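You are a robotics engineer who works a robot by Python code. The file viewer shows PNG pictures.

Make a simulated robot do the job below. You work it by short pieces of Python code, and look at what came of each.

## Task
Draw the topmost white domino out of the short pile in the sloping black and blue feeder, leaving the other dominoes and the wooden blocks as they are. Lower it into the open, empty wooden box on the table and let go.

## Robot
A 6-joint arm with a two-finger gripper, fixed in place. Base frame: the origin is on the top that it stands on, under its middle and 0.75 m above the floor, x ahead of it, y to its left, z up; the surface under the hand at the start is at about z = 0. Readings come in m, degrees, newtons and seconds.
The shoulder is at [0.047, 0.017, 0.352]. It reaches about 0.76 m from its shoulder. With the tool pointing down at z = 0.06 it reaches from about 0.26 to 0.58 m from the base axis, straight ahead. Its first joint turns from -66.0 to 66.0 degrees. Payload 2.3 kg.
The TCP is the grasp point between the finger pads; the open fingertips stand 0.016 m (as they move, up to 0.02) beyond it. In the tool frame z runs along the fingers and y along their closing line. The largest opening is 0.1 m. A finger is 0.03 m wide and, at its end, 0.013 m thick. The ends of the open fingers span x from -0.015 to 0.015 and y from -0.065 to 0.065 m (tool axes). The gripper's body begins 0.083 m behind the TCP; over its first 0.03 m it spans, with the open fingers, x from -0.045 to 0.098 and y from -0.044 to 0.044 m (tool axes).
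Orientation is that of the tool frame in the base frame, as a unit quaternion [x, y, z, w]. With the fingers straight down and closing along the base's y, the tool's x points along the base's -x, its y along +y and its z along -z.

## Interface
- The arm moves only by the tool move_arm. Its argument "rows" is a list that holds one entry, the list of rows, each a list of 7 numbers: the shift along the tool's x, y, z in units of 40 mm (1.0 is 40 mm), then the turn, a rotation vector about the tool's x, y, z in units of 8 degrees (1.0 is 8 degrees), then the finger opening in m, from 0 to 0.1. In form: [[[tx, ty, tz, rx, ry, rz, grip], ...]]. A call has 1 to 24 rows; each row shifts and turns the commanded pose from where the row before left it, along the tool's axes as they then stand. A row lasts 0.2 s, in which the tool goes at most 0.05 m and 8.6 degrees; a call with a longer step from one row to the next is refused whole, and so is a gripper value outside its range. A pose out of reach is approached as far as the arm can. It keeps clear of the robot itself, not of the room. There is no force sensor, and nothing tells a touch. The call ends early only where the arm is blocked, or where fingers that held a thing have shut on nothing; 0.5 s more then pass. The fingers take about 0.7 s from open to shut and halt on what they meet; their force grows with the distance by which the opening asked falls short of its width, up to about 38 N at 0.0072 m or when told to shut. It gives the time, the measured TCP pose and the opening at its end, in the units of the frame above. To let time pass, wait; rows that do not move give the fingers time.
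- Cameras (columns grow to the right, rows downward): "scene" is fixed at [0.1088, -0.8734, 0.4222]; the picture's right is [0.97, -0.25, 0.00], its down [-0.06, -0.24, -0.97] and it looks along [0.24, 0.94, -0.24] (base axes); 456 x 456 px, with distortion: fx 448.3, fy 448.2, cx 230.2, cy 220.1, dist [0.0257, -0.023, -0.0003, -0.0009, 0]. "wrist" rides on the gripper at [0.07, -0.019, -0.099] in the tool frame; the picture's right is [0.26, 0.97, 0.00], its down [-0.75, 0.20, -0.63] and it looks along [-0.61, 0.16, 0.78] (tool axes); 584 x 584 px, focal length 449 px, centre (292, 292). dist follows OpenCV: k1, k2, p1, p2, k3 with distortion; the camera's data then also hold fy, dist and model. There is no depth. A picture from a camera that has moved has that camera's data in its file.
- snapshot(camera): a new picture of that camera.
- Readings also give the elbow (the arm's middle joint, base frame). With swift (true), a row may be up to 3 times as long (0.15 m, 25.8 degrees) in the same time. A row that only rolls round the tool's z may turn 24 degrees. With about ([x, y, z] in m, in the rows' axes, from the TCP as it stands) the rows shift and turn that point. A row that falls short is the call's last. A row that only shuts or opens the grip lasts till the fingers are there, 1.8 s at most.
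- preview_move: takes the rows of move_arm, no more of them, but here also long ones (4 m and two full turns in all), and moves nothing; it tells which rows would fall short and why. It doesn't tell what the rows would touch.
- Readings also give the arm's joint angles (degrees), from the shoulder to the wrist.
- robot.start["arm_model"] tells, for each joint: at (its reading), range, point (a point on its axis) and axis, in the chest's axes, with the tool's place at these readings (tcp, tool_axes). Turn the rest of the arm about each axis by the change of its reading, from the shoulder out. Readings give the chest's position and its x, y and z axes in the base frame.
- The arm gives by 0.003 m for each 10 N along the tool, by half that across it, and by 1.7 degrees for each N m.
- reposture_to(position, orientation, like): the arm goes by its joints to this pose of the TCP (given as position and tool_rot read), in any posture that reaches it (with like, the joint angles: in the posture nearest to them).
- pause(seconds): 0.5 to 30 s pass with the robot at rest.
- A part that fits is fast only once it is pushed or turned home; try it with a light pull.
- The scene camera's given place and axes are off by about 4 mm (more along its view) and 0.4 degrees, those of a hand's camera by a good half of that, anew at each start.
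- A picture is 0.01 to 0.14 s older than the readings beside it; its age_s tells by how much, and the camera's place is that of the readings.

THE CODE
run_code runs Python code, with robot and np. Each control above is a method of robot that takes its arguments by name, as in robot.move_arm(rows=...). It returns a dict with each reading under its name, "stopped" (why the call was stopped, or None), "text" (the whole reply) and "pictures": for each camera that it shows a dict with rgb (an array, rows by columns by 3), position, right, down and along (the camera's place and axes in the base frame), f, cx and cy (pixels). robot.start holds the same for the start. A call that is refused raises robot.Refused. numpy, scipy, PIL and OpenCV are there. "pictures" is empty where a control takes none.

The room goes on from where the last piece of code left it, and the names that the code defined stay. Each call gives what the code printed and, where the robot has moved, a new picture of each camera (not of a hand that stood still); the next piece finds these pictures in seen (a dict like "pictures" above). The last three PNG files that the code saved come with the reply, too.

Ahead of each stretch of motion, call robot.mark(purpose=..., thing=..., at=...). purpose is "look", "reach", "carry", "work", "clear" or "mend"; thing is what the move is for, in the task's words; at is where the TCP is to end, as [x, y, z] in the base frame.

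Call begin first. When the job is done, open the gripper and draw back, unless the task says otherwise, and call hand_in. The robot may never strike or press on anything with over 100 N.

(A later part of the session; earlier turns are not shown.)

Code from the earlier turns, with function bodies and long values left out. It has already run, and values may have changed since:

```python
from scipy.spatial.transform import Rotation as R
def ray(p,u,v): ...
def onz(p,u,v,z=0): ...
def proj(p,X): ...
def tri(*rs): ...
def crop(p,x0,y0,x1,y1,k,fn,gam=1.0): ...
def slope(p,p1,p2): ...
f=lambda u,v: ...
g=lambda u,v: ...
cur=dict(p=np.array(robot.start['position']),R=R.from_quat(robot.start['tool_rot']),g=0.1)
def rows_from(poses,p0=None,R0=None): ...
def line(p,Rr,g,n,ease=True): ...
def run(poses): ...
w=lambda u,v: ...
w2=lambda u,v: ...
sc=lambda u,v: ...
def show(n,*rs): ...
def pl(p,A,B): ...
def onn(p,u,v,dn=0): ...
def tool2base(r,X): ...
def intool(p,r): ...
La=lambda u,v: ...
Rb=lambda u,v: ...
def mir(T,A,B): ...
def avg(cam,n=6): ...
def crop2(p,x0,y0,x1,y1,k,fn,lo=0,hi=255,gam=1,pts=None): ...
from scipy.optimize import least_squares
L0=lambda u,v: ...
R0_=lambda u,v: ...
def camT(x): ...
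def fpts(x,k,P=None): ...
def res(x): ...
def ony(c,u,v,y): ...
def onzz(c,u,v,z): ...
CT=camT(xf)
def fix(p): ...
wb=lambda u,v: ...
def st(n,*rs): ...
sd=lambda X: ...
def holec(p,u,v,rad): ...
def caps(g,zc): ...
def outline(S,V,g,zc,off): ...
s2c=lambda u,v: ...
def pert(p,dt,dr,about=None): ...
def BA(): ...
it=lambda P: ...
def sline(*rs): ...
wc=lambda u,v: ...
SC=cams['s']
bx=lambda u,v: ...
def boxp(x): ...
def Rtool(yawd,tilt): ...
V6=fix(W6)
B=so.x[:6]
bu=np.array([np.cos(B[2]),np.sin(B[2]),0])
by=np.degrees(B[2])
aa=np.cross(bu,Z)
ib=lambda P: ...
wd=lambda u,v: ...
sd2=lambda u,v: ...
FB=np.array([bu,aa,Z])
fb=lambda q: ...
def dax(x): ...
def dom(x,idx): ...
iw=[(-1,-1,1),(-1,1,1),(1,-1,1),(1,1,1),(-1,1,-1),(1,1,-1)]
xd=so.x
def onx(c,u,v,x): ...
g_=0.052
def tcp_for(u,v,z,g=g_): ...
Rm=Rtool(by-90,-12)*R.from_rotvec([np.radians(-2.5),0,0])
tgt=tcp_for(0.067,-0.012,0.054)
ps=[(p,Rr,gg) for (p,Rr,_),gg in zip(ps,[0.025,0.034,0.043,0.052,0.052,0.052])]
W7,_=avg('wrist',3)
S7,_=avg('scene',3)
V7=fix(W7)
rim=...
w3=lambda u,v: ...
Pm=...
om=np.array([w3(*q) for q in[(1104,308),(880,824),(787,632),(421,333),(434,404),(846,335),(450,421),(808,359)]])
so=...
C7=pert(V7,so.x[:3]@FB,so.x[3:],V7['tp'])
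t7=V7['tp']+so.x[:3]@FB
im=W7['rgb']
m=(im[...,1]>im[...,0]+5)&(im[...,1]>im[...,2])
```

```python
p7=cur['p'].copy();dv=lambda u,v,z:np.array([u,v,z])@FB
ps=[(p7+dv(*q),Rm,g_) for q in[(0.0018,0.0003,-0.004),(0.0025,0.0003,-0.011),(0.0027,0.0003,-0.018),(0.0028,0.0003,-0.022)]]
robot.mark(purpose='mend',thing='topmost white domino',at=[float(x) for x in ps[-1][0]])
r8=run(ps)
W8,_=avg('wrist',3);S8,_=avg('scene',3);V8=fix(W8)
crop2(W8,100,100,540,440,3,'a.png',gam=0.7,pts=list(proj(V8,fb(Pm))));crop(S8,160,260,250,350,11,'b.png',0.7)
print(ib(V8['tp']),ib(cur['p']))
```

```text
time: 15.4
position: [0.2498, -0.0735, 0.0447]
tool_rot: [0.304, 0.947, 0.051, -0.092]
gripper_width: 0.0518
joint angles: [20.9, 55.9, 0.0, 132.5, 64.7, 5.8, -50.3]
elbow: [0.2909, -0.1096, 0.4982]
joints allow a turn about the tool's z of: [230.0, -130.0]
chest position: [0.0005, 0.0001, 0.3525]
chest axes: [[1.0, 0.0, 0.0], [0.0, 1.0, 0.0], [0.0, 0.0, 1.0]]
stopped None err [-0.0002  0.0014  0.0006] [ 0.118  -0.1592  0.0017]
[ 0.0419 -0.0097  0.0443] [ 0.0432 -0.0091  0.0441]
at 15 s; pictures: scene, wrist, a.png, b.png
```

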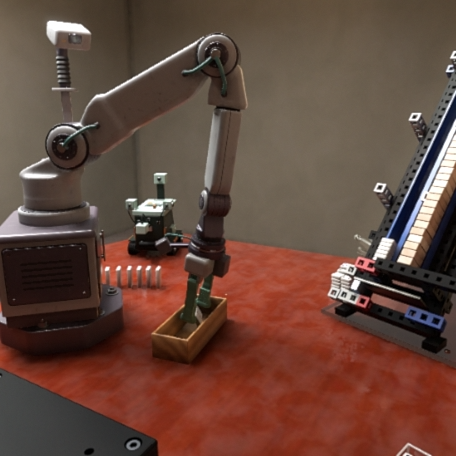

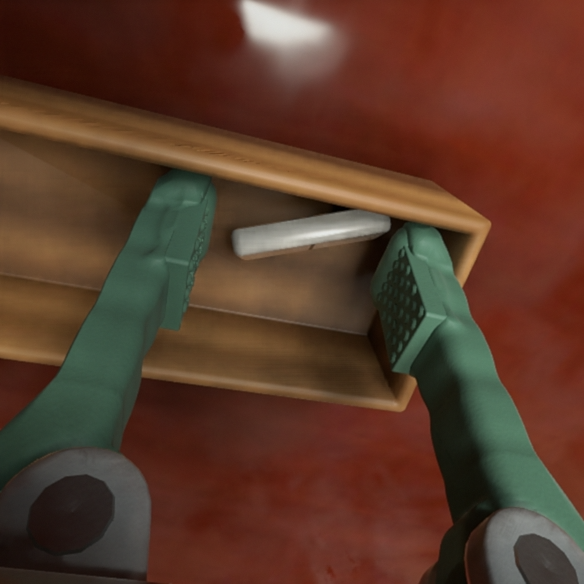

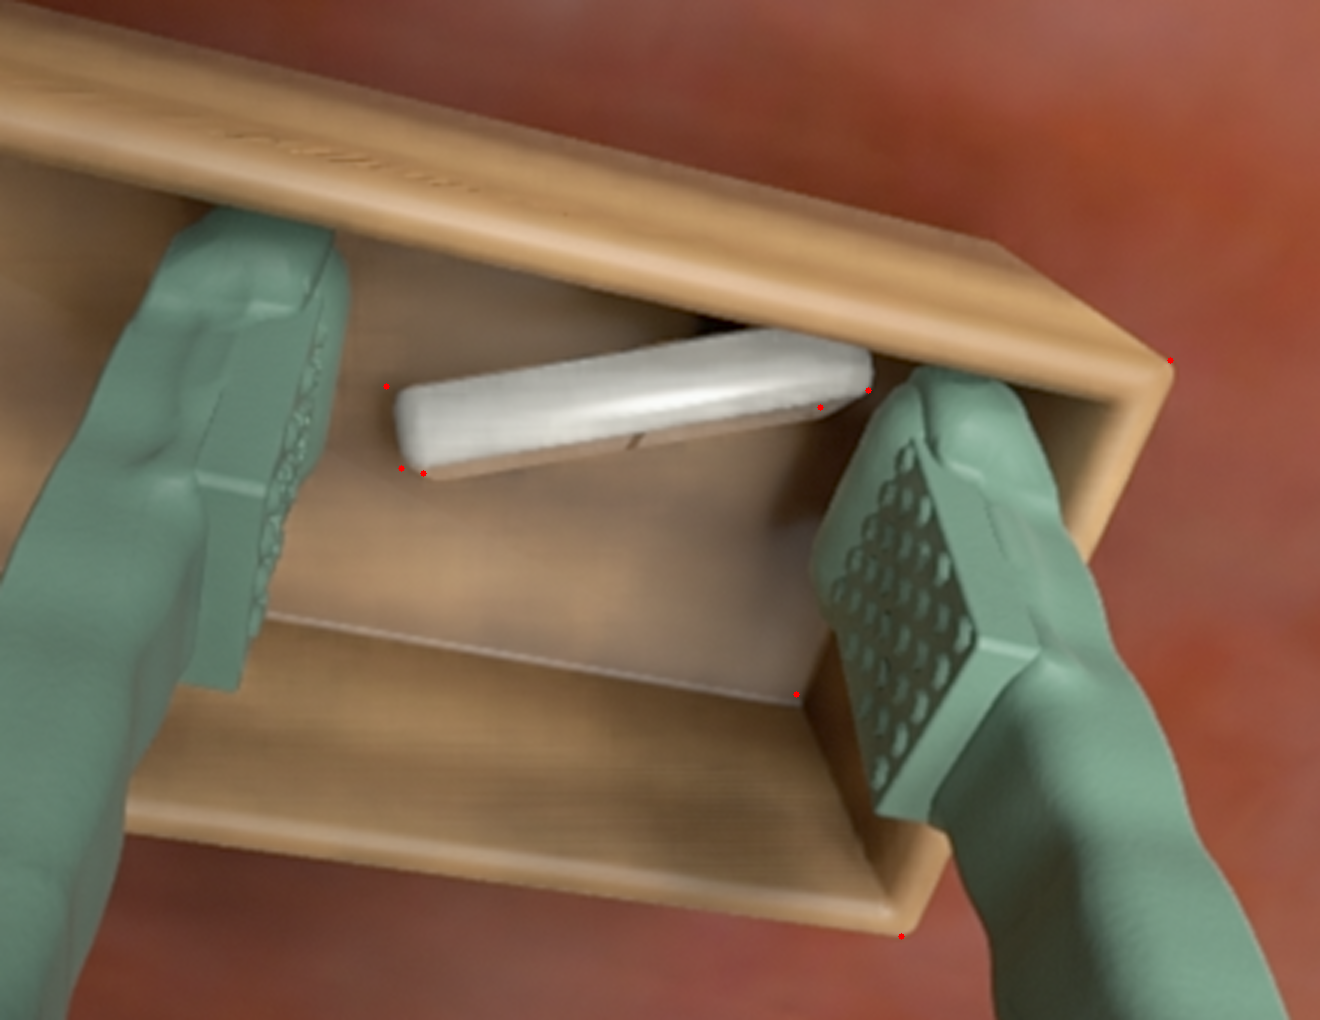

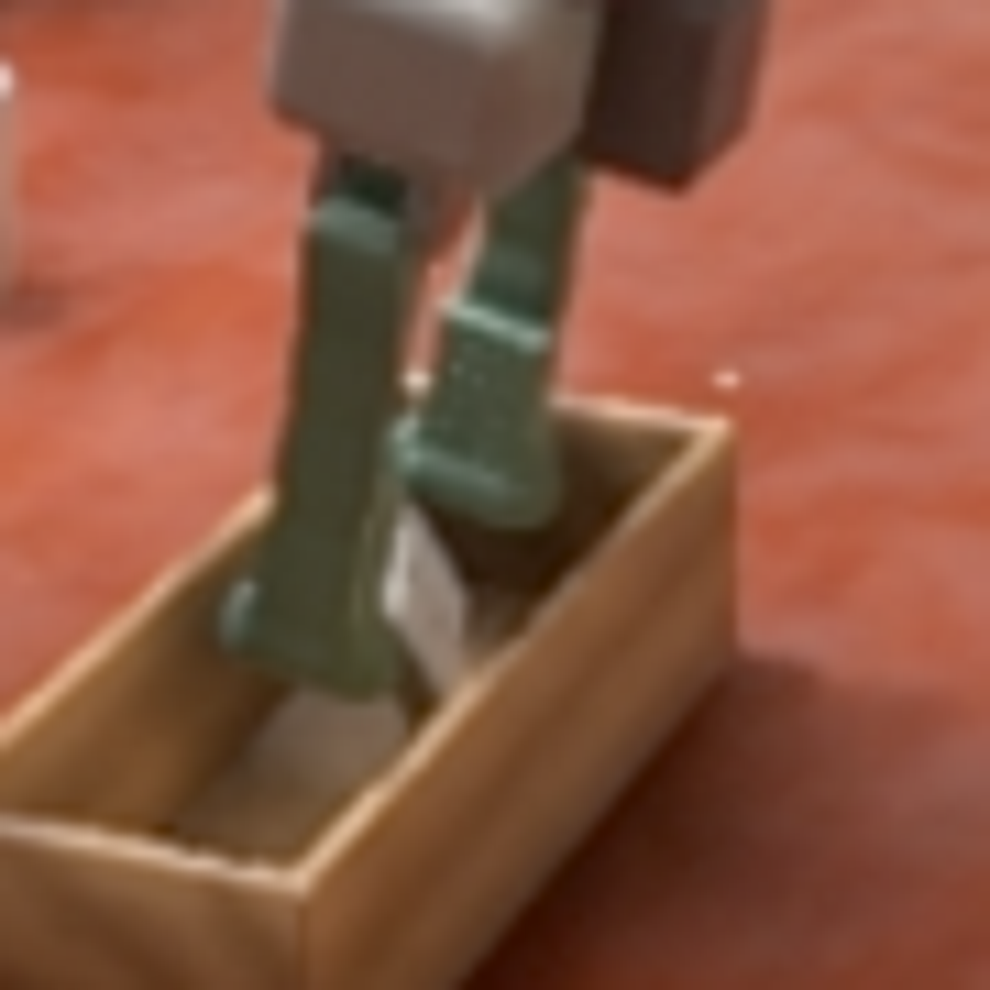

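```python
def reg(V,P,o):
    so=least_squares(lambda d:np.r_[(proj(pert(V,d[:3]@FB,d[3:],V['tp']),fb(P))-o).ravel(),d[:3]/0.002,d[3:]/0.003],np.zeros(6),x_scale=0.001);print(so.x,so.fun.round(1))
    C=pert(V,so.x[:3]@FB,so.x[3:],V['tp']);C['tp']=V['tp']+so.x[:3]@FB;C['tR']=R.from_rotvec(so.x[3:])*V['tR'];return C
om8=np.array([w3(*q) for q in[(1177,368),(907,939),(803,705),(392,391),(408,471),(877,388),(428,481),(828,416)]])
C8=reg(V8,Pm,om8)
for P in ([0,0.026,0.0135],[0,0.0421,0.008],[0.0157,0.033,0.0135],[0.0085,0.026,0.0135],[0,-0.026,0.0135],[0.0157,-0.033,0.0135]):print(P,ib(C8['tp']+C8['tR'].apply(P)))
t8=lambda P:C8['tR'].inv().apply(P-C8['tp'])
for n,A,B_,C_ in [('wall top',(732,255),(841,325),(873,378)),('free top back',(128,280),(425,340),(397,398)),('wall bottom',(648,382),(806,357),(826,414))]:
    P,e=tri(ray(V6,*wd(*A)),ray(C7,*w3(*B_)),ray(C8,*w3(*C_)));print(n,ib(P),t8(P),e)
print(t8(fb(dom(xd,[(1,1,1),(1,1,.5),(1,1,0),(-1,-1,1),(-1,-1,0)]))))
crop(W8,350,190,450,280,10,'a.png',0.6)
```

```text
[-0.0008 -0.0002 -0.0004  0.0002  0.0024  0.0005] [ 0.6 -0.9  0.2  1.  -0.6 -1.9  0.5  0.2 -0.1  0.7 -0.7  2.5  0.3 -0.9
 -0.5 -1.3 -0.4 -0.1 -0.2  0.1  0.8  0.2]
[0, 0.026, 0.0135] [ 0.0677 -0.0125  0.0317]
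[0, 0.0421, 0.008] [ 0.0836 -0.0112  0.0377]
[0.0157, 0.033, 0.0135] [ 0.0747 -0.0278  0.0352]
[0.0085, 0.026, 0.0135] [ 0.0677 -0.0208  0.0334]
[0, -0.026, 0.0135] [ 0.0157 -0.0129  0.0297]
[0.0157, -0.033, 0.0135] [ 0.0087 -0.0284  0.0327]
wall top [ 0.0682 -0.0228  0.0282] [0.0094 0.0263 0.0191] [0.0002, 0.0003, 0.0002]
free top back [ 0.022  -0.0101  0.0267] [-0.0034 -0.0198  0.0161] [0.0001, 0.0001, 0.0001]
wall bottom [ 0.0722 -0.0125  0.0085] [-0.0048  0.0296  0.0364] [0.0, 0.0003, 0.0003]
[[ 0.0089  0.0264  0.0168]
 [ 0.0056  0.0271  0.0216]
 [ 0.0022  0.0279  0.0264]
 [-0.0027 -0.0203  0.0161]
 [-0.0095 -0.0188  0.0256]]
at 15 s; pictures: a.png
```

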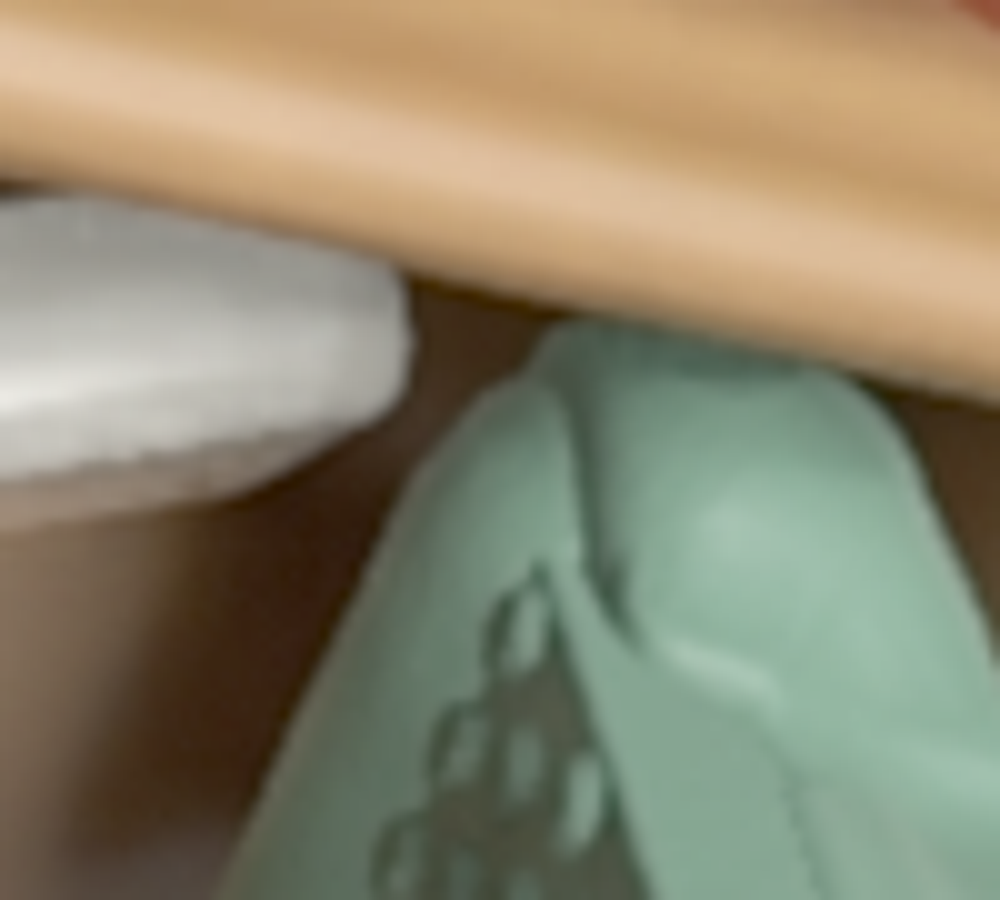

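```python
p8=cur['p'].copy()
ps=[(p8+dv(*q),Rm,g_) for q in[(0.0003,0,-0.004),(0.0001,-0.0002,-0.0072),(-0.0003,-0.0003,-0.0095)]]
robot.mark(purpose='mend',thing='topmost white domino',at=[float(x) for x in ps[-1][0]])
r9=run(ps)
W9,_=avg('wrist',3);S9,_=avg('scene',3);V9=fix(W9)
crop2(W9,100,100,540,440,3,'a.png',gam=0.7,pts=list(proj(V9,fb(Pm))));crop(S9,160,260,250,350,11,'b.png',0.7)
print(ib(V9['tp']),ib(cur['p']))
```

```text
time: 16.4
position: [0.249, -0.0738, 0.0348]
tool_rot: [0.304, 0.947, 0.051, -0.092]
gripper_width: 0.0518
joint angles: [21.0, 58.1, 0.0, 131.8, 78.1, 5.4, -63.9]
elbow: [0.2978, -0.1143, 0.4873]
joints allow a turn about the tool's z of: [240.0, -110.0]
chest position: [0.0005, 0.0001, 0.3525]
chest axes: [[1.0, 0.0, 0.0], [0.0, 1.0, 0.0], [0.0, 0.0, 1.0]]
stopped None err [-0.0006  0.0011  0.0002] [ 0.118  -0.1592  0.0017]
[ 0.0424 -0.0113  0.0329] [ 0.0429 -0.0094  0.0346]
at 16 s; pictures: scene, wrist, a.png, b.png
```

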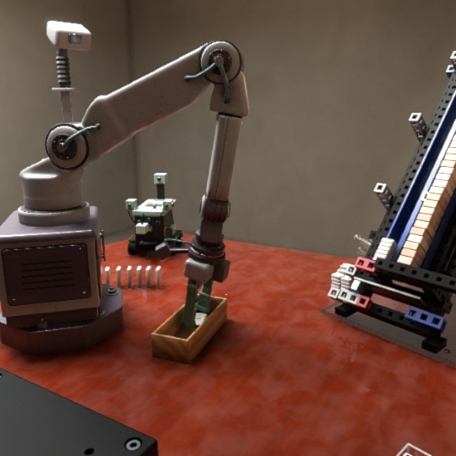

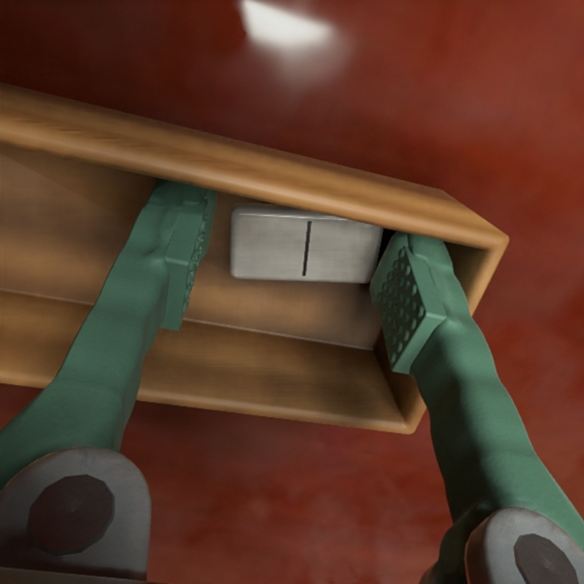

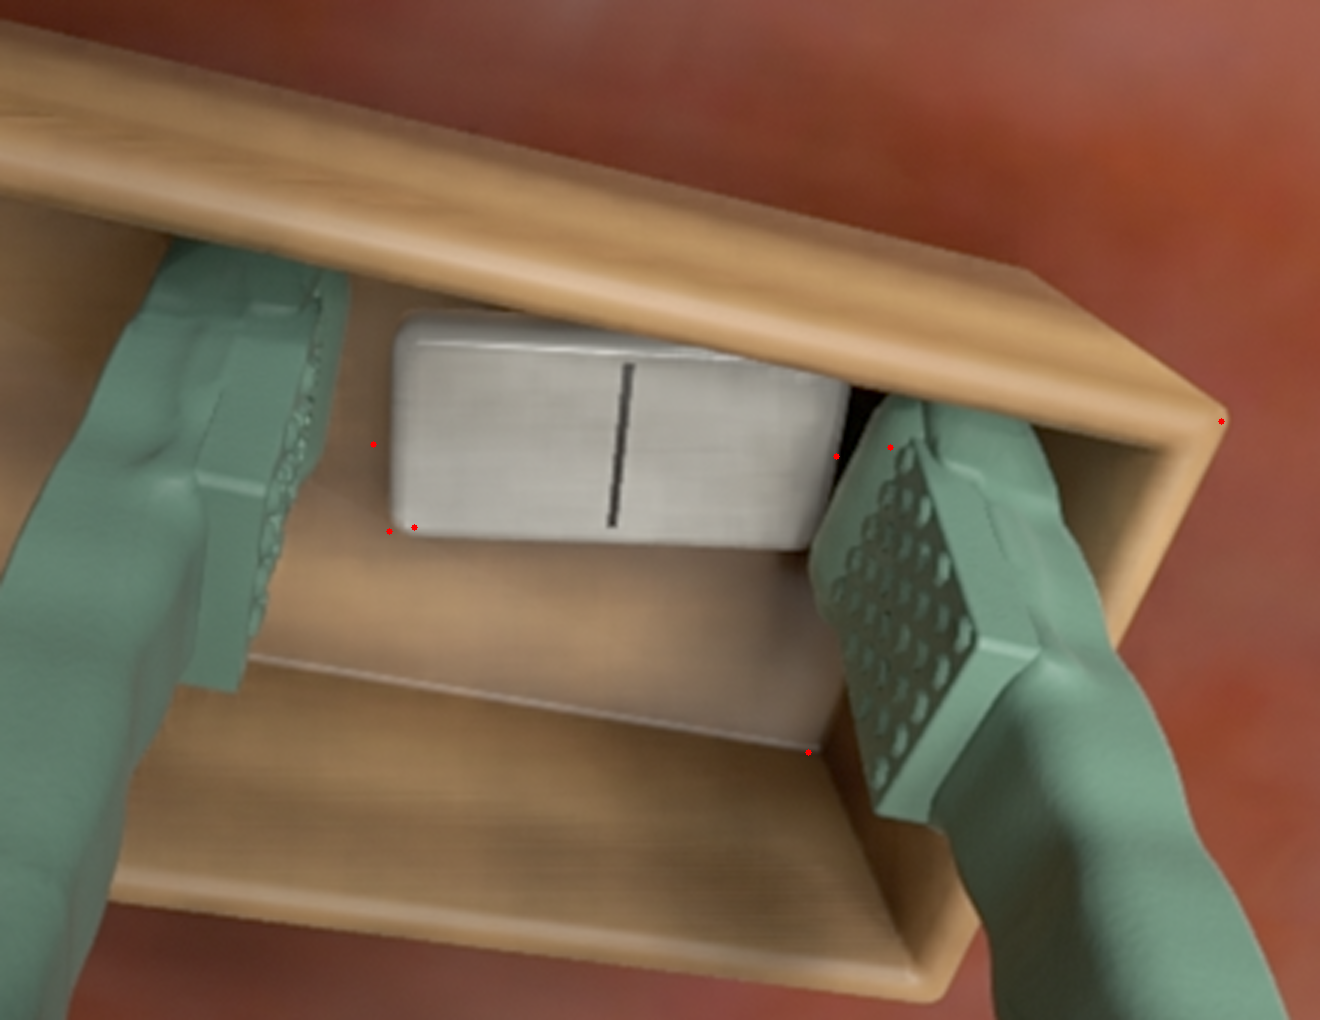

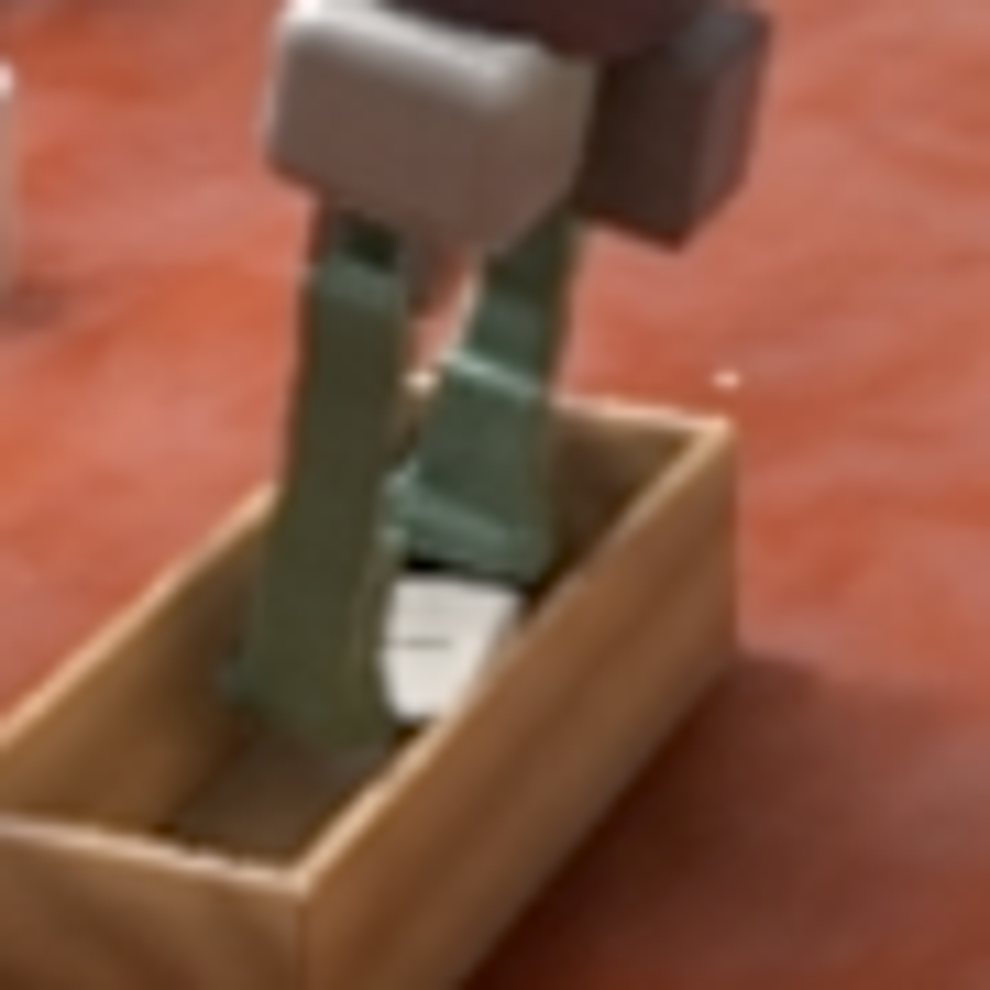

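```python
om9=np.array([w3(*q) for q in[(1234,412),(940,1006),(820,750)]])
C9=reg(V9,Pm[:3],om9)
for P in ([0,0.026,0.0135],[0,0.0421,0.008],[0.0157,0.033,0.0135],[-0.0085,0.026,0.0135],[0,-0.026,0.0135],[-0.0085,-0.026,0.0135]):print(P,ib(C9['tp']+C9['tR'].apply(P)))
print('floor corner',ib(tri(ray(C7,*w3(787,632)),ray(C8,*w3(803,705)),ray(C9,*w3(820,750)))[0]))
def onv(c,q,v):
    o,d=ray(c,*q);return ib(o+d*(v-ib(o)[1])/(d@aa))
print('floor line',onv(C9,w3(500,700),0.0296),onv(C9,w3(820,750),0.0296),onv(C7,w3(787,632),0.0296), onv(C9,w3(500,918),0.0296))
def onu(c,q,u):
    o,d=ray(c,*q);return ib(o+d*(u-ib(o)[0])/(d@bu))
print('scene floor',onu(SC,np.array(sd2(500,508))-[.65,0],0.0843))
for z in(0.011,0.0125):
    print(z,np.array([ib(onz(C9,*w3(*q),z)) for q in[(392,360),(391,510),(420,537),(790,551),(818,525),(849,395),(629,365),(612,527),(430,338),(730,356)]]))
crop(W9,200,180,430,310,5,'a.png',0.8);crop(S9,180,288,230,338,20,'b.png',0.8)
```

```text
[-0.0021  0.0004  0.0017  0.0013  0.0013 -0.0009] [ 0.1  0.3 -0.6  1.3  0.3 -2.  -1.   0.2  0.9  0.4  0.4 -0.3]
[0, 0.026, 0.0135] [ 0.0669 -0.0134  0.0225]
[0, 0.0421, 0.008] [ 0.0828 -0.0121  0.0286]
[0.0157, 0.033, 0.0135] [ 0.0739 -0.0287  0.0261]
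[-0.0085, 0.026, 0.0135] [ 0.0669 -0.0051  0.0208]
[0, -0.026, 0.0135] [ 0.0149 -0.0139  0.0204]
[-0.0085, -0.026, 0.0135] [ 0.0149 -0.0056  0.0186]
floor corner [0.0853 0.0309 0.0026]
floor line [0.0414 0.0296 0.0052] [0.0841 0.0296 0.0048] [0.0844 0.0296 0.005 ] [0.0397 0.0296 0.0446]
scene floor [ 0.0843 -0.0124  0.0064]
0.011 [[ 0.0202 -0.0127  0.011 ]
 [ 0.0232  0.0041  0.011 ]
 [ 0.0269  0.0067  0.011 ]
 [ 0.0685 -0.      0.011 ]
 [ 0.0706 -0.0038  0.011 ]
 [ 0.0688 -0.0194  0.011 ]
 [ 0.0445 -0.0175  0.011 ]
 [ 0.0476  0.0012  0.011 ]
 [ 0.0236 -0.0159  0.011 ]
 [ 0.0547 -0.0208  0.011 ]]
0.0125 [[ 0.0201 -0.0132  0.0125]
 [ 0.0231  0.0034  0.0125]
 [ 0.0268  0.006   0.0125]
 [ 0.0679 -0.0007  0.0125]
 [ 0.07   -0.0044  0.0125]
 [ 0.0682 -0.0198  0.0125]
 [ 0.0442 -0.018   0.0125]
 [ 0.0472  0.0005  0.0125]
 [ 0.0235 -0.0164  0.0125]
 [ 0.0543 -0.0212  0.0125]]
at 16 s; pictures: a.png, b.png
```

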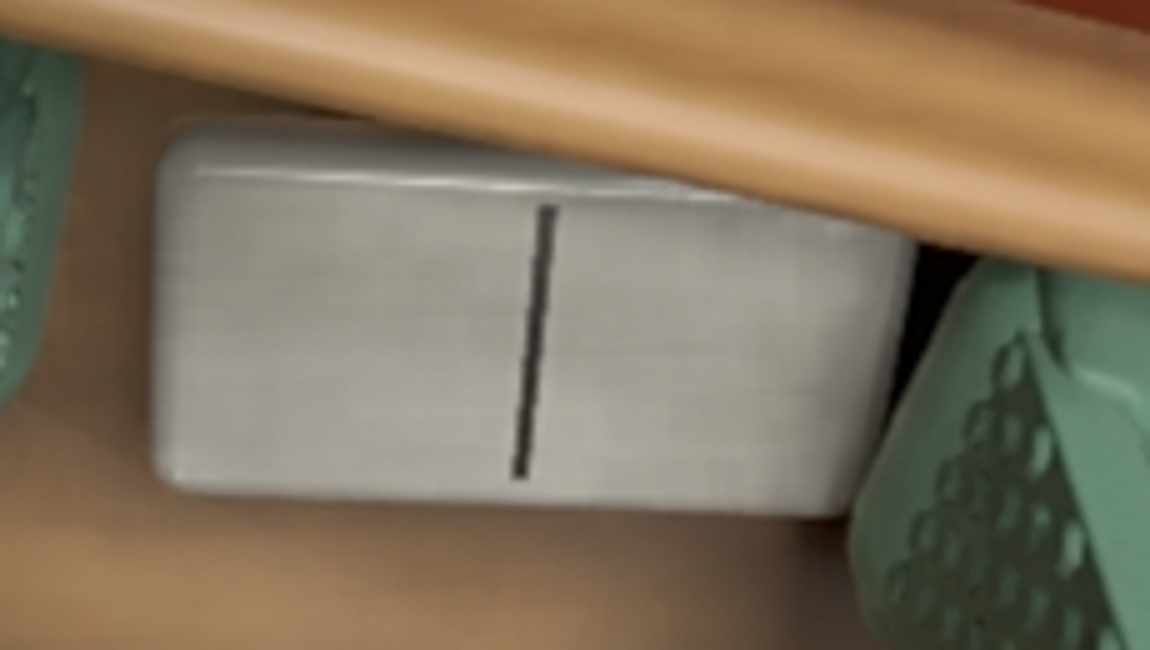

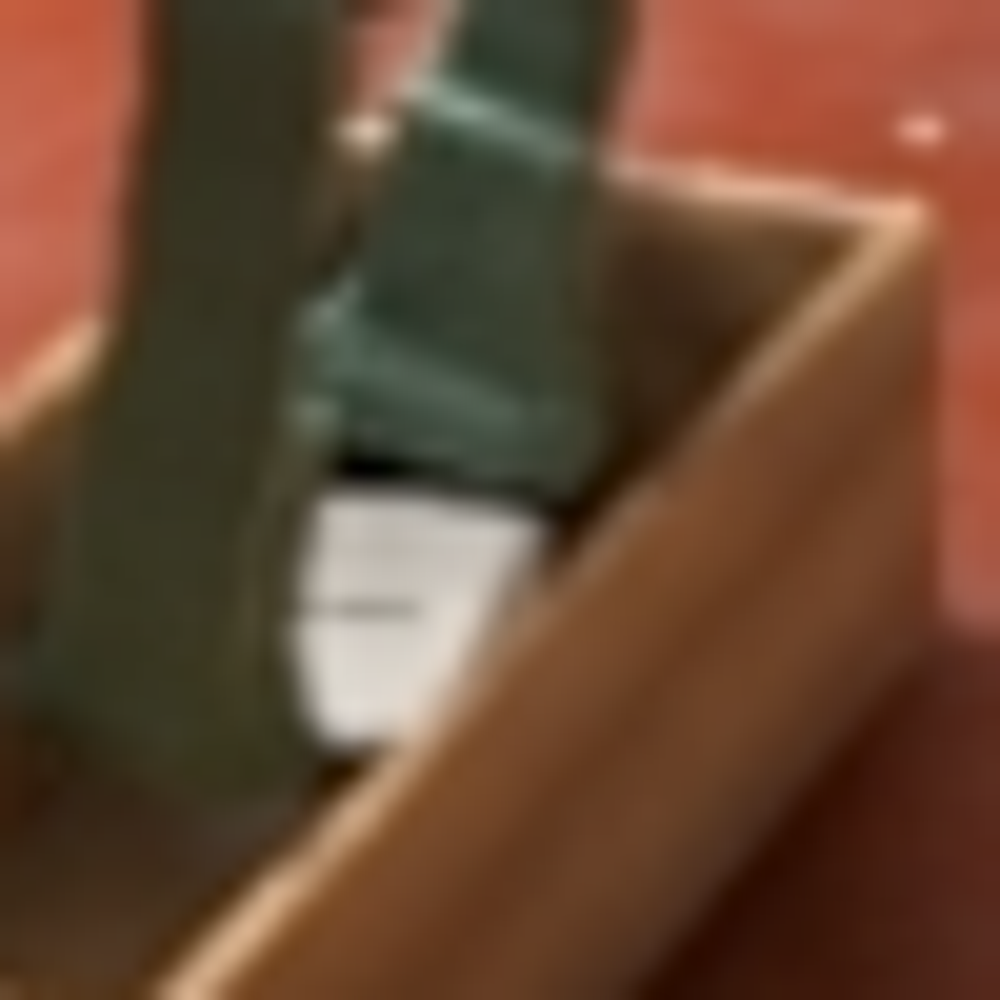

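```python
R9=cur['R'];p9=cur['p'].copy();k=np.array([-0.0085,0.026,0.0135]);K0=p9+R9.apply(k)
Rn=Rtool(by-90,-9);rv=(R9.inv()*Rn).as_rotvec()
ps=[]
for q,t in[((0.0006,0.0003,-0.002),0),((0.0004,0.0004,-0.0035),0),((-0.002,0.0005,-0.0039),0.25),((-0.0045,0.0007,-0.0041),0.5),((-0.0065,0.0009,-0.0042),0.75),((-0.008,0.001,-0.0042),1)]:
    Rr=R9*R.from_rotvec(rv*t);ps.append((K0+dv(*q)-Rr.apply(k),Rr,g_))
pv=robot.preview_move(rows=[rows_from(ps+[(ps[-1][0]+dv(0.0035,0,-0.006),Rn,g_),(ps[-1][0]+dv(0,0.003,0.01),Rn,g_),(ps[-1][0]+dv(-0.01,0.008,0.04),Rn,g_)])])['text'];print(pv)
if 'every row' in pv:
    robot.mark(purpose='mend',thing='topmost white domino',at=[float(x) for x in ps[-1][0]])
    r10=run(ps)
    W10,_=avg('wrist',3);S10,_=avg('scene',3);V10=fix(W10)
    crop2(W10,100,100,560,460,3,'a.png',gam=0.7,pts=list(proj(V10,fb(Pm[:3]))));crop(S10,180,288,230,338,20,'b.png',0.8)
    print(ib(V10['tp']),ib(cur['p']))
```

```text
would fall short: row 9 (row 9: the arm can't take that pose from this posture; short by 0.017 m and 0.0 degrees; another posture of the arm reaches the last pose)
at 16 s; pictures: scene, wrist
```

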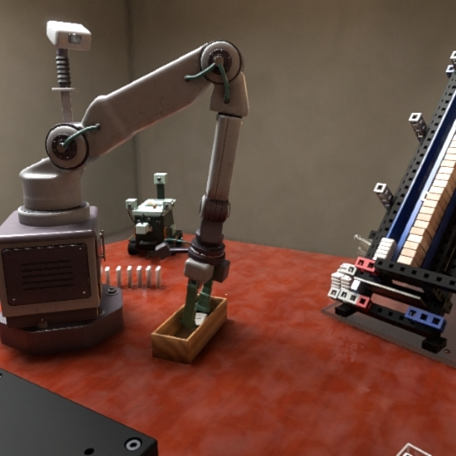

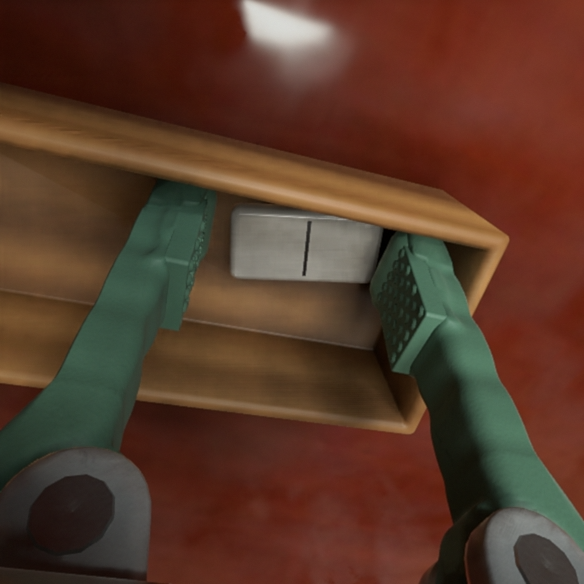

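```python
pe=ps[-1][0]+dv(0.0035,0,-0.006)
Rl=Rtool(by-90,-13)*R.from_rotvec([np.radians(-3),0,0]);rl=(Rn.inv()*Rl).as_rotvec()
lift=[(pe+dv(-0.008*t,0.008*t,0.045*t),Rn*R.from_rotvec(rl*min(1,t*1.6)),g_) for t in(0,0.12,0.35,0.6,0.85,1)]
pv=robot.preview_move(rows=[rows_from(ps+lift)])['text'];print(pv)
if 'every row' in pv:
    robot.mark(purpose='mend',thing='topmost white domino',at=[float(x) for x in ps[-1][0]])
    r10=run(ps)
    W10,_=avg('wrist',3);S10,_=avg('scene',3);V10=fix(W10)
    crop2(W10,100,100,560,460,3,'a.png',gam=0.7,pts=list(proj(V10,fb(Pm[:3]))));crop(S10,180,288,230,338,20,'b.png',0.8)
    print(ib(V10['tp']),ib(cur['p']))
```

```text
would fall short: row 9, 10 (row 9: the arm can't take that pose from this posture; short by 0.008 m and 1.0 degrees; another posture of the arm reaches the last pose)
at 16 s; pictures: scene, wrist
```

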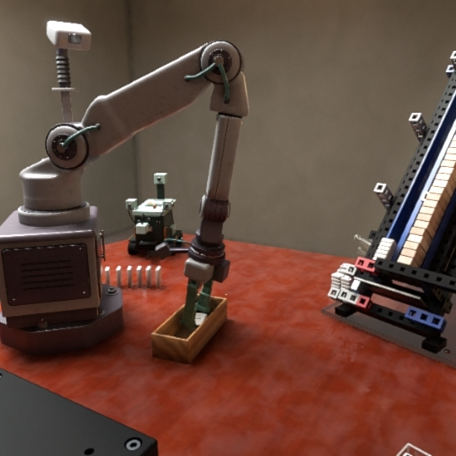

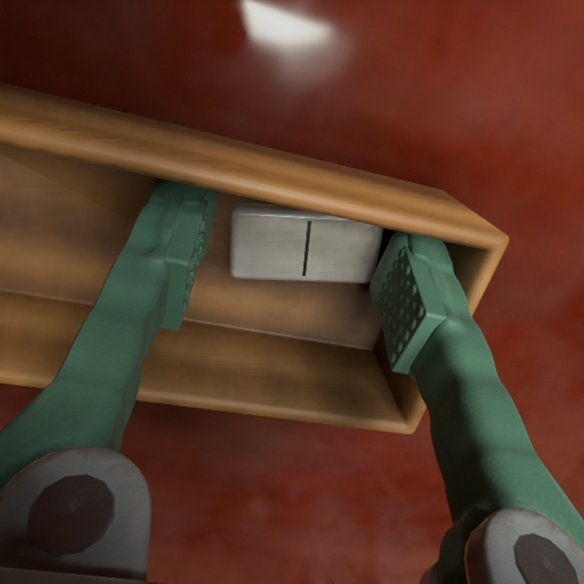

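```python
am=robot.start['arm_model']
def fk(q):
    p=np.array(am['tcp']);Rr=R.from_matrix(np.array(am['tool_axes']).T)
    for i in (6,5,4,3,1,0):
        d=R.from_rotvec(np.array(am['axis'][i])*np.radians(q[i]-am['at'][i]));c=np.array(am['point'][i]);p=c+d.apply(p-c);Rr=d*Rr
    return p+[0.0005,0.0001,0.3525],Rr
def ik(p,Rr,q):
    def e(q):
        a_,b_=fk(q);return np.r_[(a_-p)*1000,np.degrees((b_.inv()*Rr).as_rotvec())*5,q[2]]
    return least_squares(e,q).x
q=np.array(r9['joint angles']);print(fk(q)[0],r9['position'])
for p,Rr,_ in ps+lift:
    q=ik(p,Rr,q);print(q.round(1))
for tl,tx,sp,du,dvv in[(-13,-3,3,0,0.008),(-18,0,1.6,0,0.008),(-20,-2,2,0,0.008),(-9,0,1,0,0.008),(-16,-2,3,0,0.008)]:
    rl=(Rn.inv()*Rtool(by-90,tl)*R.from_rotvec([np.radians(tx),0,0])).as_rotvec()
    lf=[(pe+dv(du*t,dvv*t,0.045*t),Rn*R.from_rotvec(rl*min(1,t*sp)),g_) for t in np.linspace(0,1,10)]
    print(tl,tx,sp,robot.preview_move(rows=[rows_from(ps+lf)])['text'])
```

```text
[ 0.2497 -0.0745  0.0353] [0.249, -0.0738, 0.0348]
[ 21.1  58.7  -0.  131.4  79.9   5.5 -65.8]
[ 21.1  59.   -0.  131.2  81.5   5.4 -67.5]
[ 21.   59.   -0.  131.9  94.8   4.6 -80.6]
[ 20.8  58.9  -0.  132.5 111.8   4.1 -97.6]
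[  20.6   58.8   -0.   133.1  130.8    4.1 -116.3]
[  20.3   58.7   -0.   133.8  148.2    4.4 -133.4]
[  19.6   60.    -0.   132.9  150.4    4.9 -134.9]
[  20.4   58.9    0.   132.8  127.6    3.9 -112.9]
[ 21.9  56.7   0.  132.5  71.6   4.5 -58.2]
[ 23.4  54.5   0.  131.9  44.2   7.8 -32.2]
[ 23.9  52.   -0.  132.3  35.    9.6 -23.4]
[ 24.2  50.5   0.  132.6  30.9  10.6 -19.5]
-13 -3 3 would fall short: row 9, 10 (row 9: the arm can't take that pose from this posture; short by 0.003 m and 1.0 degrees; another posture of the arm reaches the last pose)
-18 0 1.6 would fall short: row 8, 9, 10, 11, 12, 13 (row 8: the arm can't take that pose from this posture; short by 0.003 m and 1.0 degrees; another posture of the arm reaches the last pose)
-20 -2 2 would fall short: row 8, 9, 10, 11, 12 (row 8: the arm can't take that pose from this posture; short by 0.004 m and 2.0 degrees; another posture of the arm reaches the last pose)
-9 0 1 every row is in reach
-16 -2 3 would fall short: row 8, 9, 10 (row 8: the arm can't take that pose from this posture; short by 0.004 m and 2.0 degrees; another posture of the arm reaches the last pose)
at 16 s; pictures: scene, wrist
```

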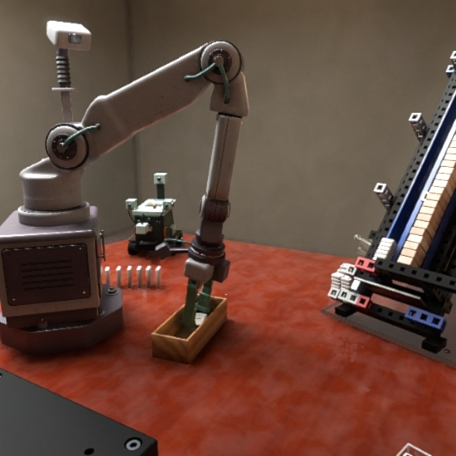

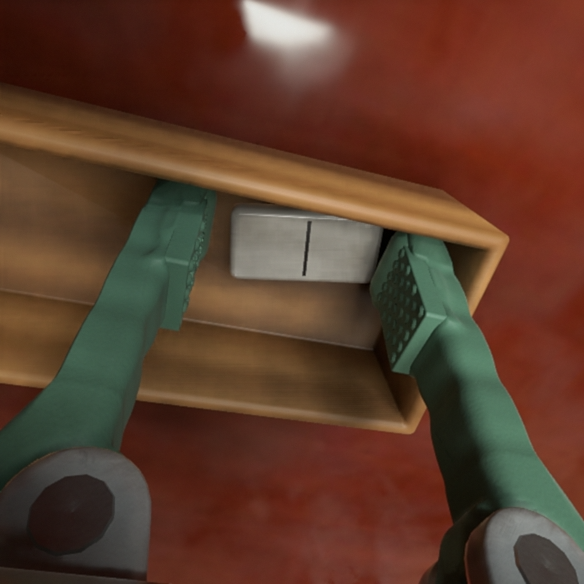

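```python
Rn=Rtool(by-90,-10)*R.from_rotvec([np.radians(-0.3),0,0]);rv=(R9.inv()*Rn).as_rotvec()
ps=[]
for q,t in[((0.0006,0.0003,-0.002),0),((0.0004,0.0004,-0.0035),0)]+[((-0.008*t,0.0004+0.0006*t,-0.0038-0.0005*t),t) for t in np.linspace(0,1,7)[1:]]:
    Rr=R9*R.from_rotvec(rv*t);ps.append((K0+dv(*q)-Rr.apply(k),Rr,g_))
pv=robot.preview_move(rows=[rows_from(ps)])['text'];print(pv)
if 'every row' in pv:
    robot.mark(purpose='mend',thing='topmost white domino',at=[float(x) for x in ps[-1][0]])
    r10=run(ps)
    W10,_=avg('wrist',3);S10,_=avg('scene',3);V10=fix(W10)
    crop2(W10,100,100,560,460,3,'a.png',gam=0.7,pts=list(proj(V10,fb(Pm[:3]))));crop(S10,180,288,230,338,20,'b.png',0.8)
    print(ib(V10['tp']),ib(cur['p']))
```

```text
every row is in reach
time: 18.6
position: [0.2473, -0.0815, 0.0324]
tool_rot: [0.303, 0.949, 0.03, -0.083]
gripper_width: 0.0518
joint angles: [20.7, 58.3, 0.0, 132.8, 114.2, 3.3, -99.8]
elbow: [0.2967, -0.1096, 0.4871]
joints allow a turn about the tool's z of: [290.0, -80.0]
chest position: [0.0005, 0.0001, 0.3525]
chest axes: [[1.0, 0.0, 0.0], [0.0, 1.0, 0.0], [0.0, 0.0, 1.0]]
stopped None err [ 0.0015 -0.      0.0013] [-0.0937  0.1179  0.0415]
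[ 0.0359 -0.0099  0.0326] [ 0.0354 -0.0087  0.0311]
at 19 s; pictures: scene, wrist, a.png, b.png
```

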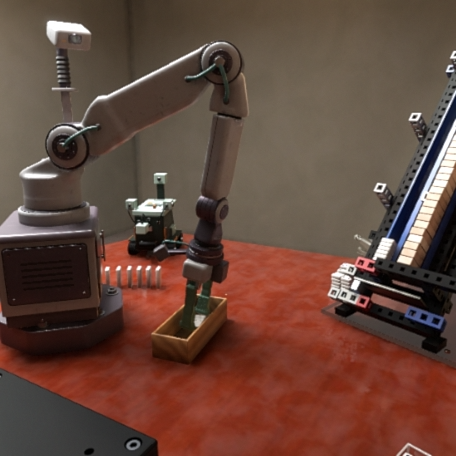

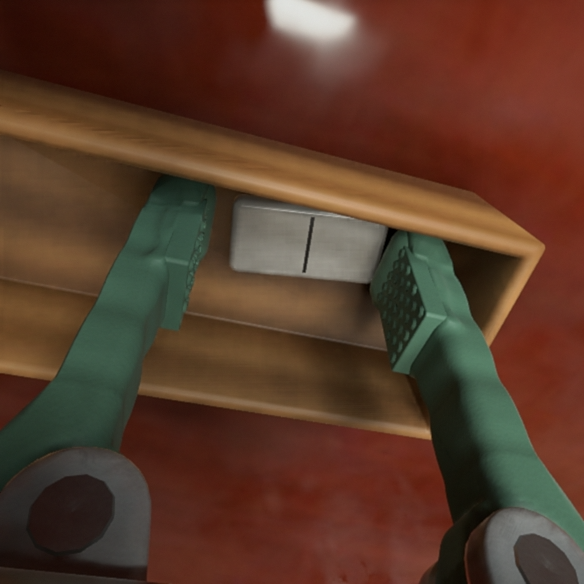

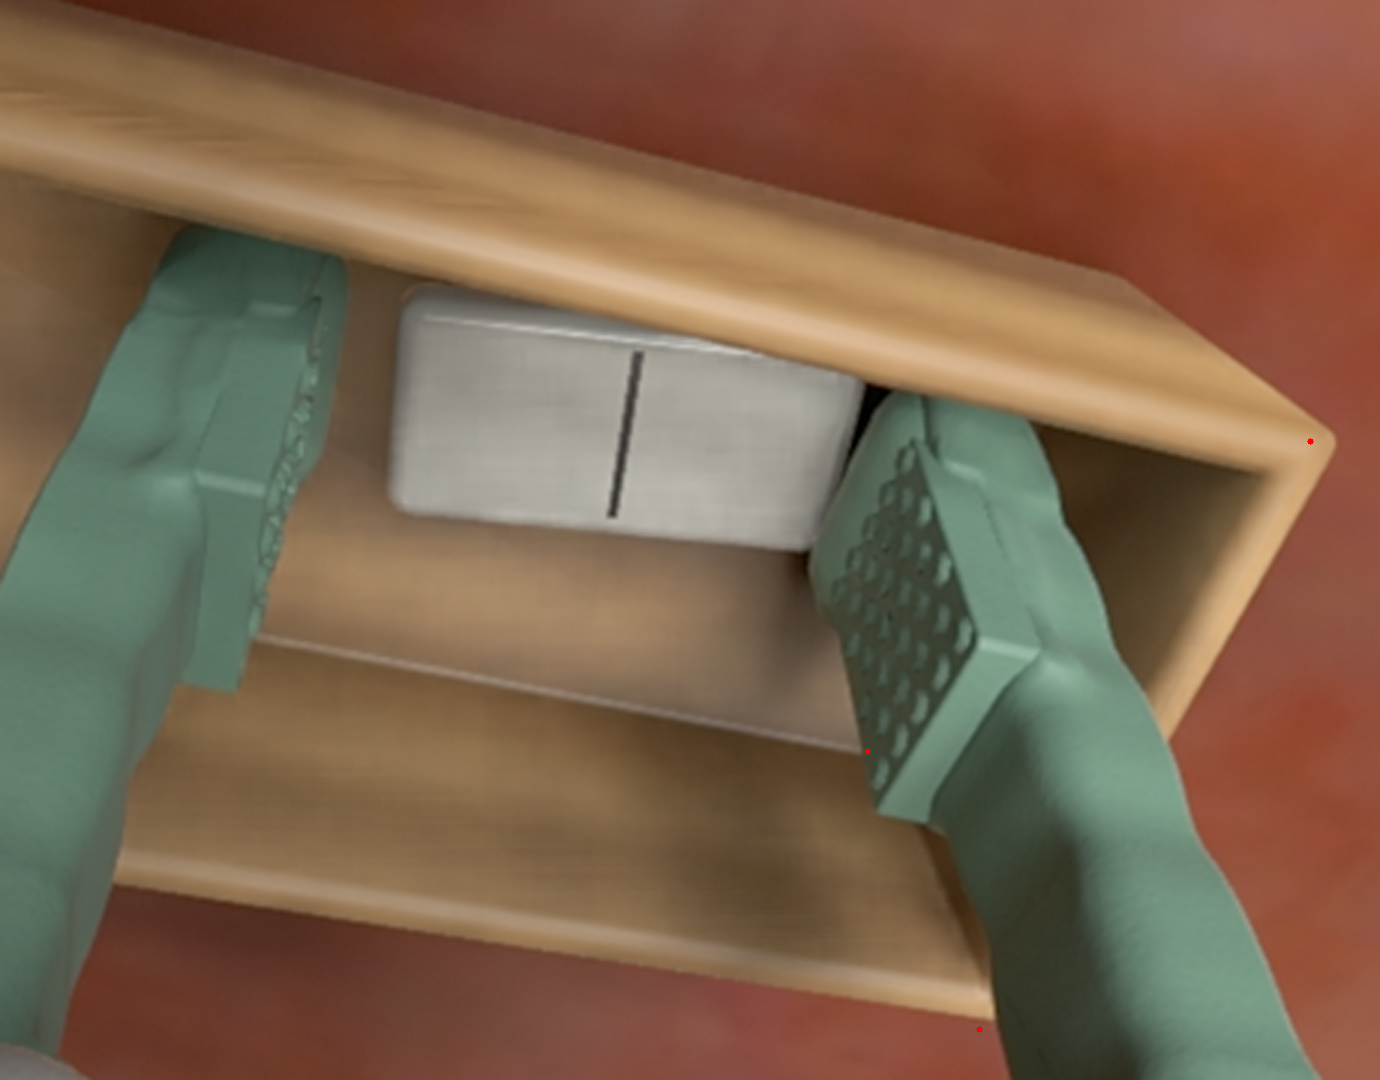

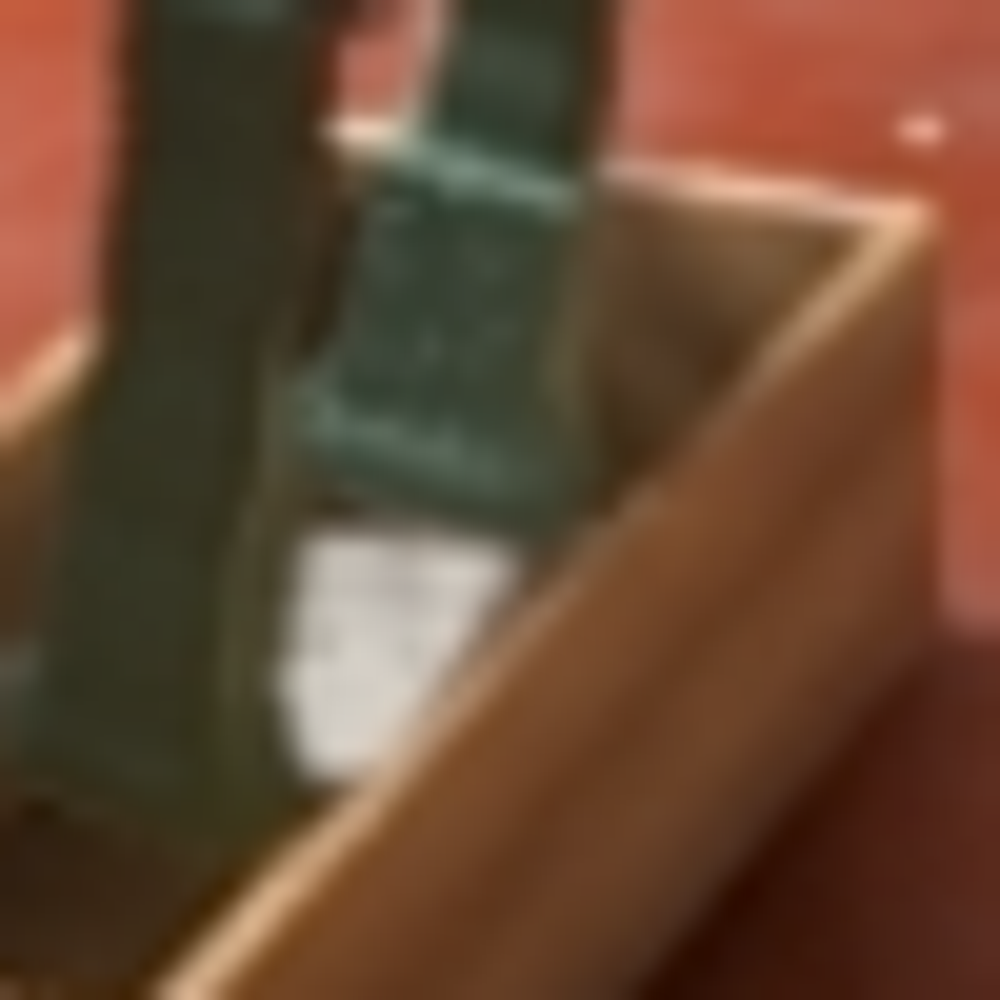

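```python
def reg2(V,P,o,lines):
    def e(d):
        C=pert(V,d[:3]@FB,d[3:],V['tp'])
        L=[(onv(C,q,v)[2]-z)/0.0004 for q,v,z in lines]
        return np.r_[(proj(C,fb(P))-o).ravel(),L,d[:3]/0.002,d[3:]/0.002]
    so=least_squares(e,np.zeros(6),x_scale=0.001);print(so.x,so.fun.round(1))
    C=pert(V,so.x[:3]@FB,so.x[3:],V['tp']);C['tp']=V['tp']+so.x[:3]@FB;C['tR']=R.from_rotvec(so.x[3:])*V['tR'];return C
ref=[(onv(C9,w3(*q),v)[2],v) for q,v in[((500,700),0.0296),((500,949),0.0346),((600,327),-0.0296)]];print(ref)
C10=reg2(V10,Pm[:1],np.array([w3(1343,440)]),[(w3(*q),v,z) for q,(z,v) in zip([(500,682),(500,942),(600,320)],ref)])
for P in ([0,0.026,0.0135],[0,0.0421,0.008],[0.0157,0.033,0.0135],[-0.0085,0.026,0.0135],[0,-0.026,0.0135],[-0.0085,-0.026,0.0135]):print(P,ib(C10['tp']+C10['tR'].apply(P)))
print(np.array([ib(onz(C10,*w3(*q),0.0122)) for q in[(399,325),(388,490),(415,516),(790,552),(818,525),(864,390),(639,353),(612,517)]]))
print(ib(C10['tp'])-ib(cur['p']),ib(C9['tp'])-ib(p9),ib(C8['tp'])-ib(p8),ib(t7)-ib(p7))
```

```text
[(np.float64(0.005190426931654363), 0.0296), (np.float64(0.043451315813405694), 0.0346), (np.float64(0.04232724203094043), -0.0296)]
[-0.0029  0.0005  0.0004 -0.0005 -0.0008 -0.0005] [-0.3  0.4 -1.   0.4  0.6 -1.5  0.3  0.2 -0.2 -0.4 -0.2]
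[0, 0.026, 0.0135] [ 0.0591 -0.0116  0.0198]
[0, 0.0421, 0.008] [ 0.0751 -0.0106  0.0253]
[0.0157, 0.033, 0.0135] [ 0.0661 -0.027   0.0226]
[-0.0085, 0.026, 0.0135] [ 0.059  -0.0032  0.0184]
[0, -0.026, 0.0135] [ 0.0071 -0.0118  0.0196]
[-0.0085, -0.026, 0.0135] [ 0.007  -0.0034  0.0181]
[[ 0.012  -0.0149  0.0122]
 [ 0.0143  0.0034  0.0122]
 [ 0.0177  0.0058  0.0122]
 [ 0.0591  0.0007  0.0122]
 [ 0.061  -0.0032  0.0122]
 [ 0.0604 -0.0194  0.0122]
 [ 0.0363 -0.0178  0.0122]
 [ 0.0386  0.001   0.0122]]
[-0.0024 -0.0006  0.0019] [-0.0026 -0.0014  0.0001] [-0.0021 -0.0008 -0.0002] [-0.002  -0.0005 -0.0016]
at 19 s; pictures: none, as the robot has not moved
```

```python
p10=cur['p'].copy()
ps=[(p10+dv(*q),Rn,g) for q,g in[((0.0005,0,0.0032),0.052),((0.0038,-0.0008,0.003),0.057),((0.0043,-0.001,-0.001),0.057),((0.0043,-0.001,-0.004),0.057),((0.0043,-0.001,-0.0054),0.057)]]
pv=robot.preview_move(rows=[rows_from(ps)])['text'];print(pv)
if 'every row' in pv:
    robot.mark(purpose='mend',thing='topmost white domino',at=[float(x) for x in ps[-1][0]])
    r11=run(ps)
    W11,_=avg('wrist',3);S11,_=avg('scene',3);V11=fix(W11)
    crop2(W11,100,100,560,460,3,'a.png',gam=0.7,pts=list(proj(V11,fb(Pm[:3]))));crop(S11,180,288,230,338,20,'b.png',0.8)
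    print(ib(V11['tp']),ib(cur['p']))
```

```text
every row is in reach
time: 19.8
position: [0.2474, -0.0764, 0.025]
tool_rot: [0.304, 0.949, 0.026, -0.085]
gripper_width: 0.0573
joint angles: [19.4, 59.8, 0.0, 132.1, 127.3, 3.5, -111.5]
elbow: [0.3008, -0.1044, 0.4801]
joints allow a turn about the tool's z of: [300.0, -60.0]
chest position: [0.0005, 0.0001, 0.3525]
chest axes: [[1.0, 0.0, 0.0], [0.0, 1.0, 0.0], [0.0, 0.0, 1.0]]
stopped None err [-0.0001  0.001  -0.0007] [0.401  0.1934 0.1945]
[ 0.0408 -0.0112  0.0247] [ 0.0397 -0.0097  0.0257]
at 20 s; pictures: scene, wrist, a.png, b.png
```

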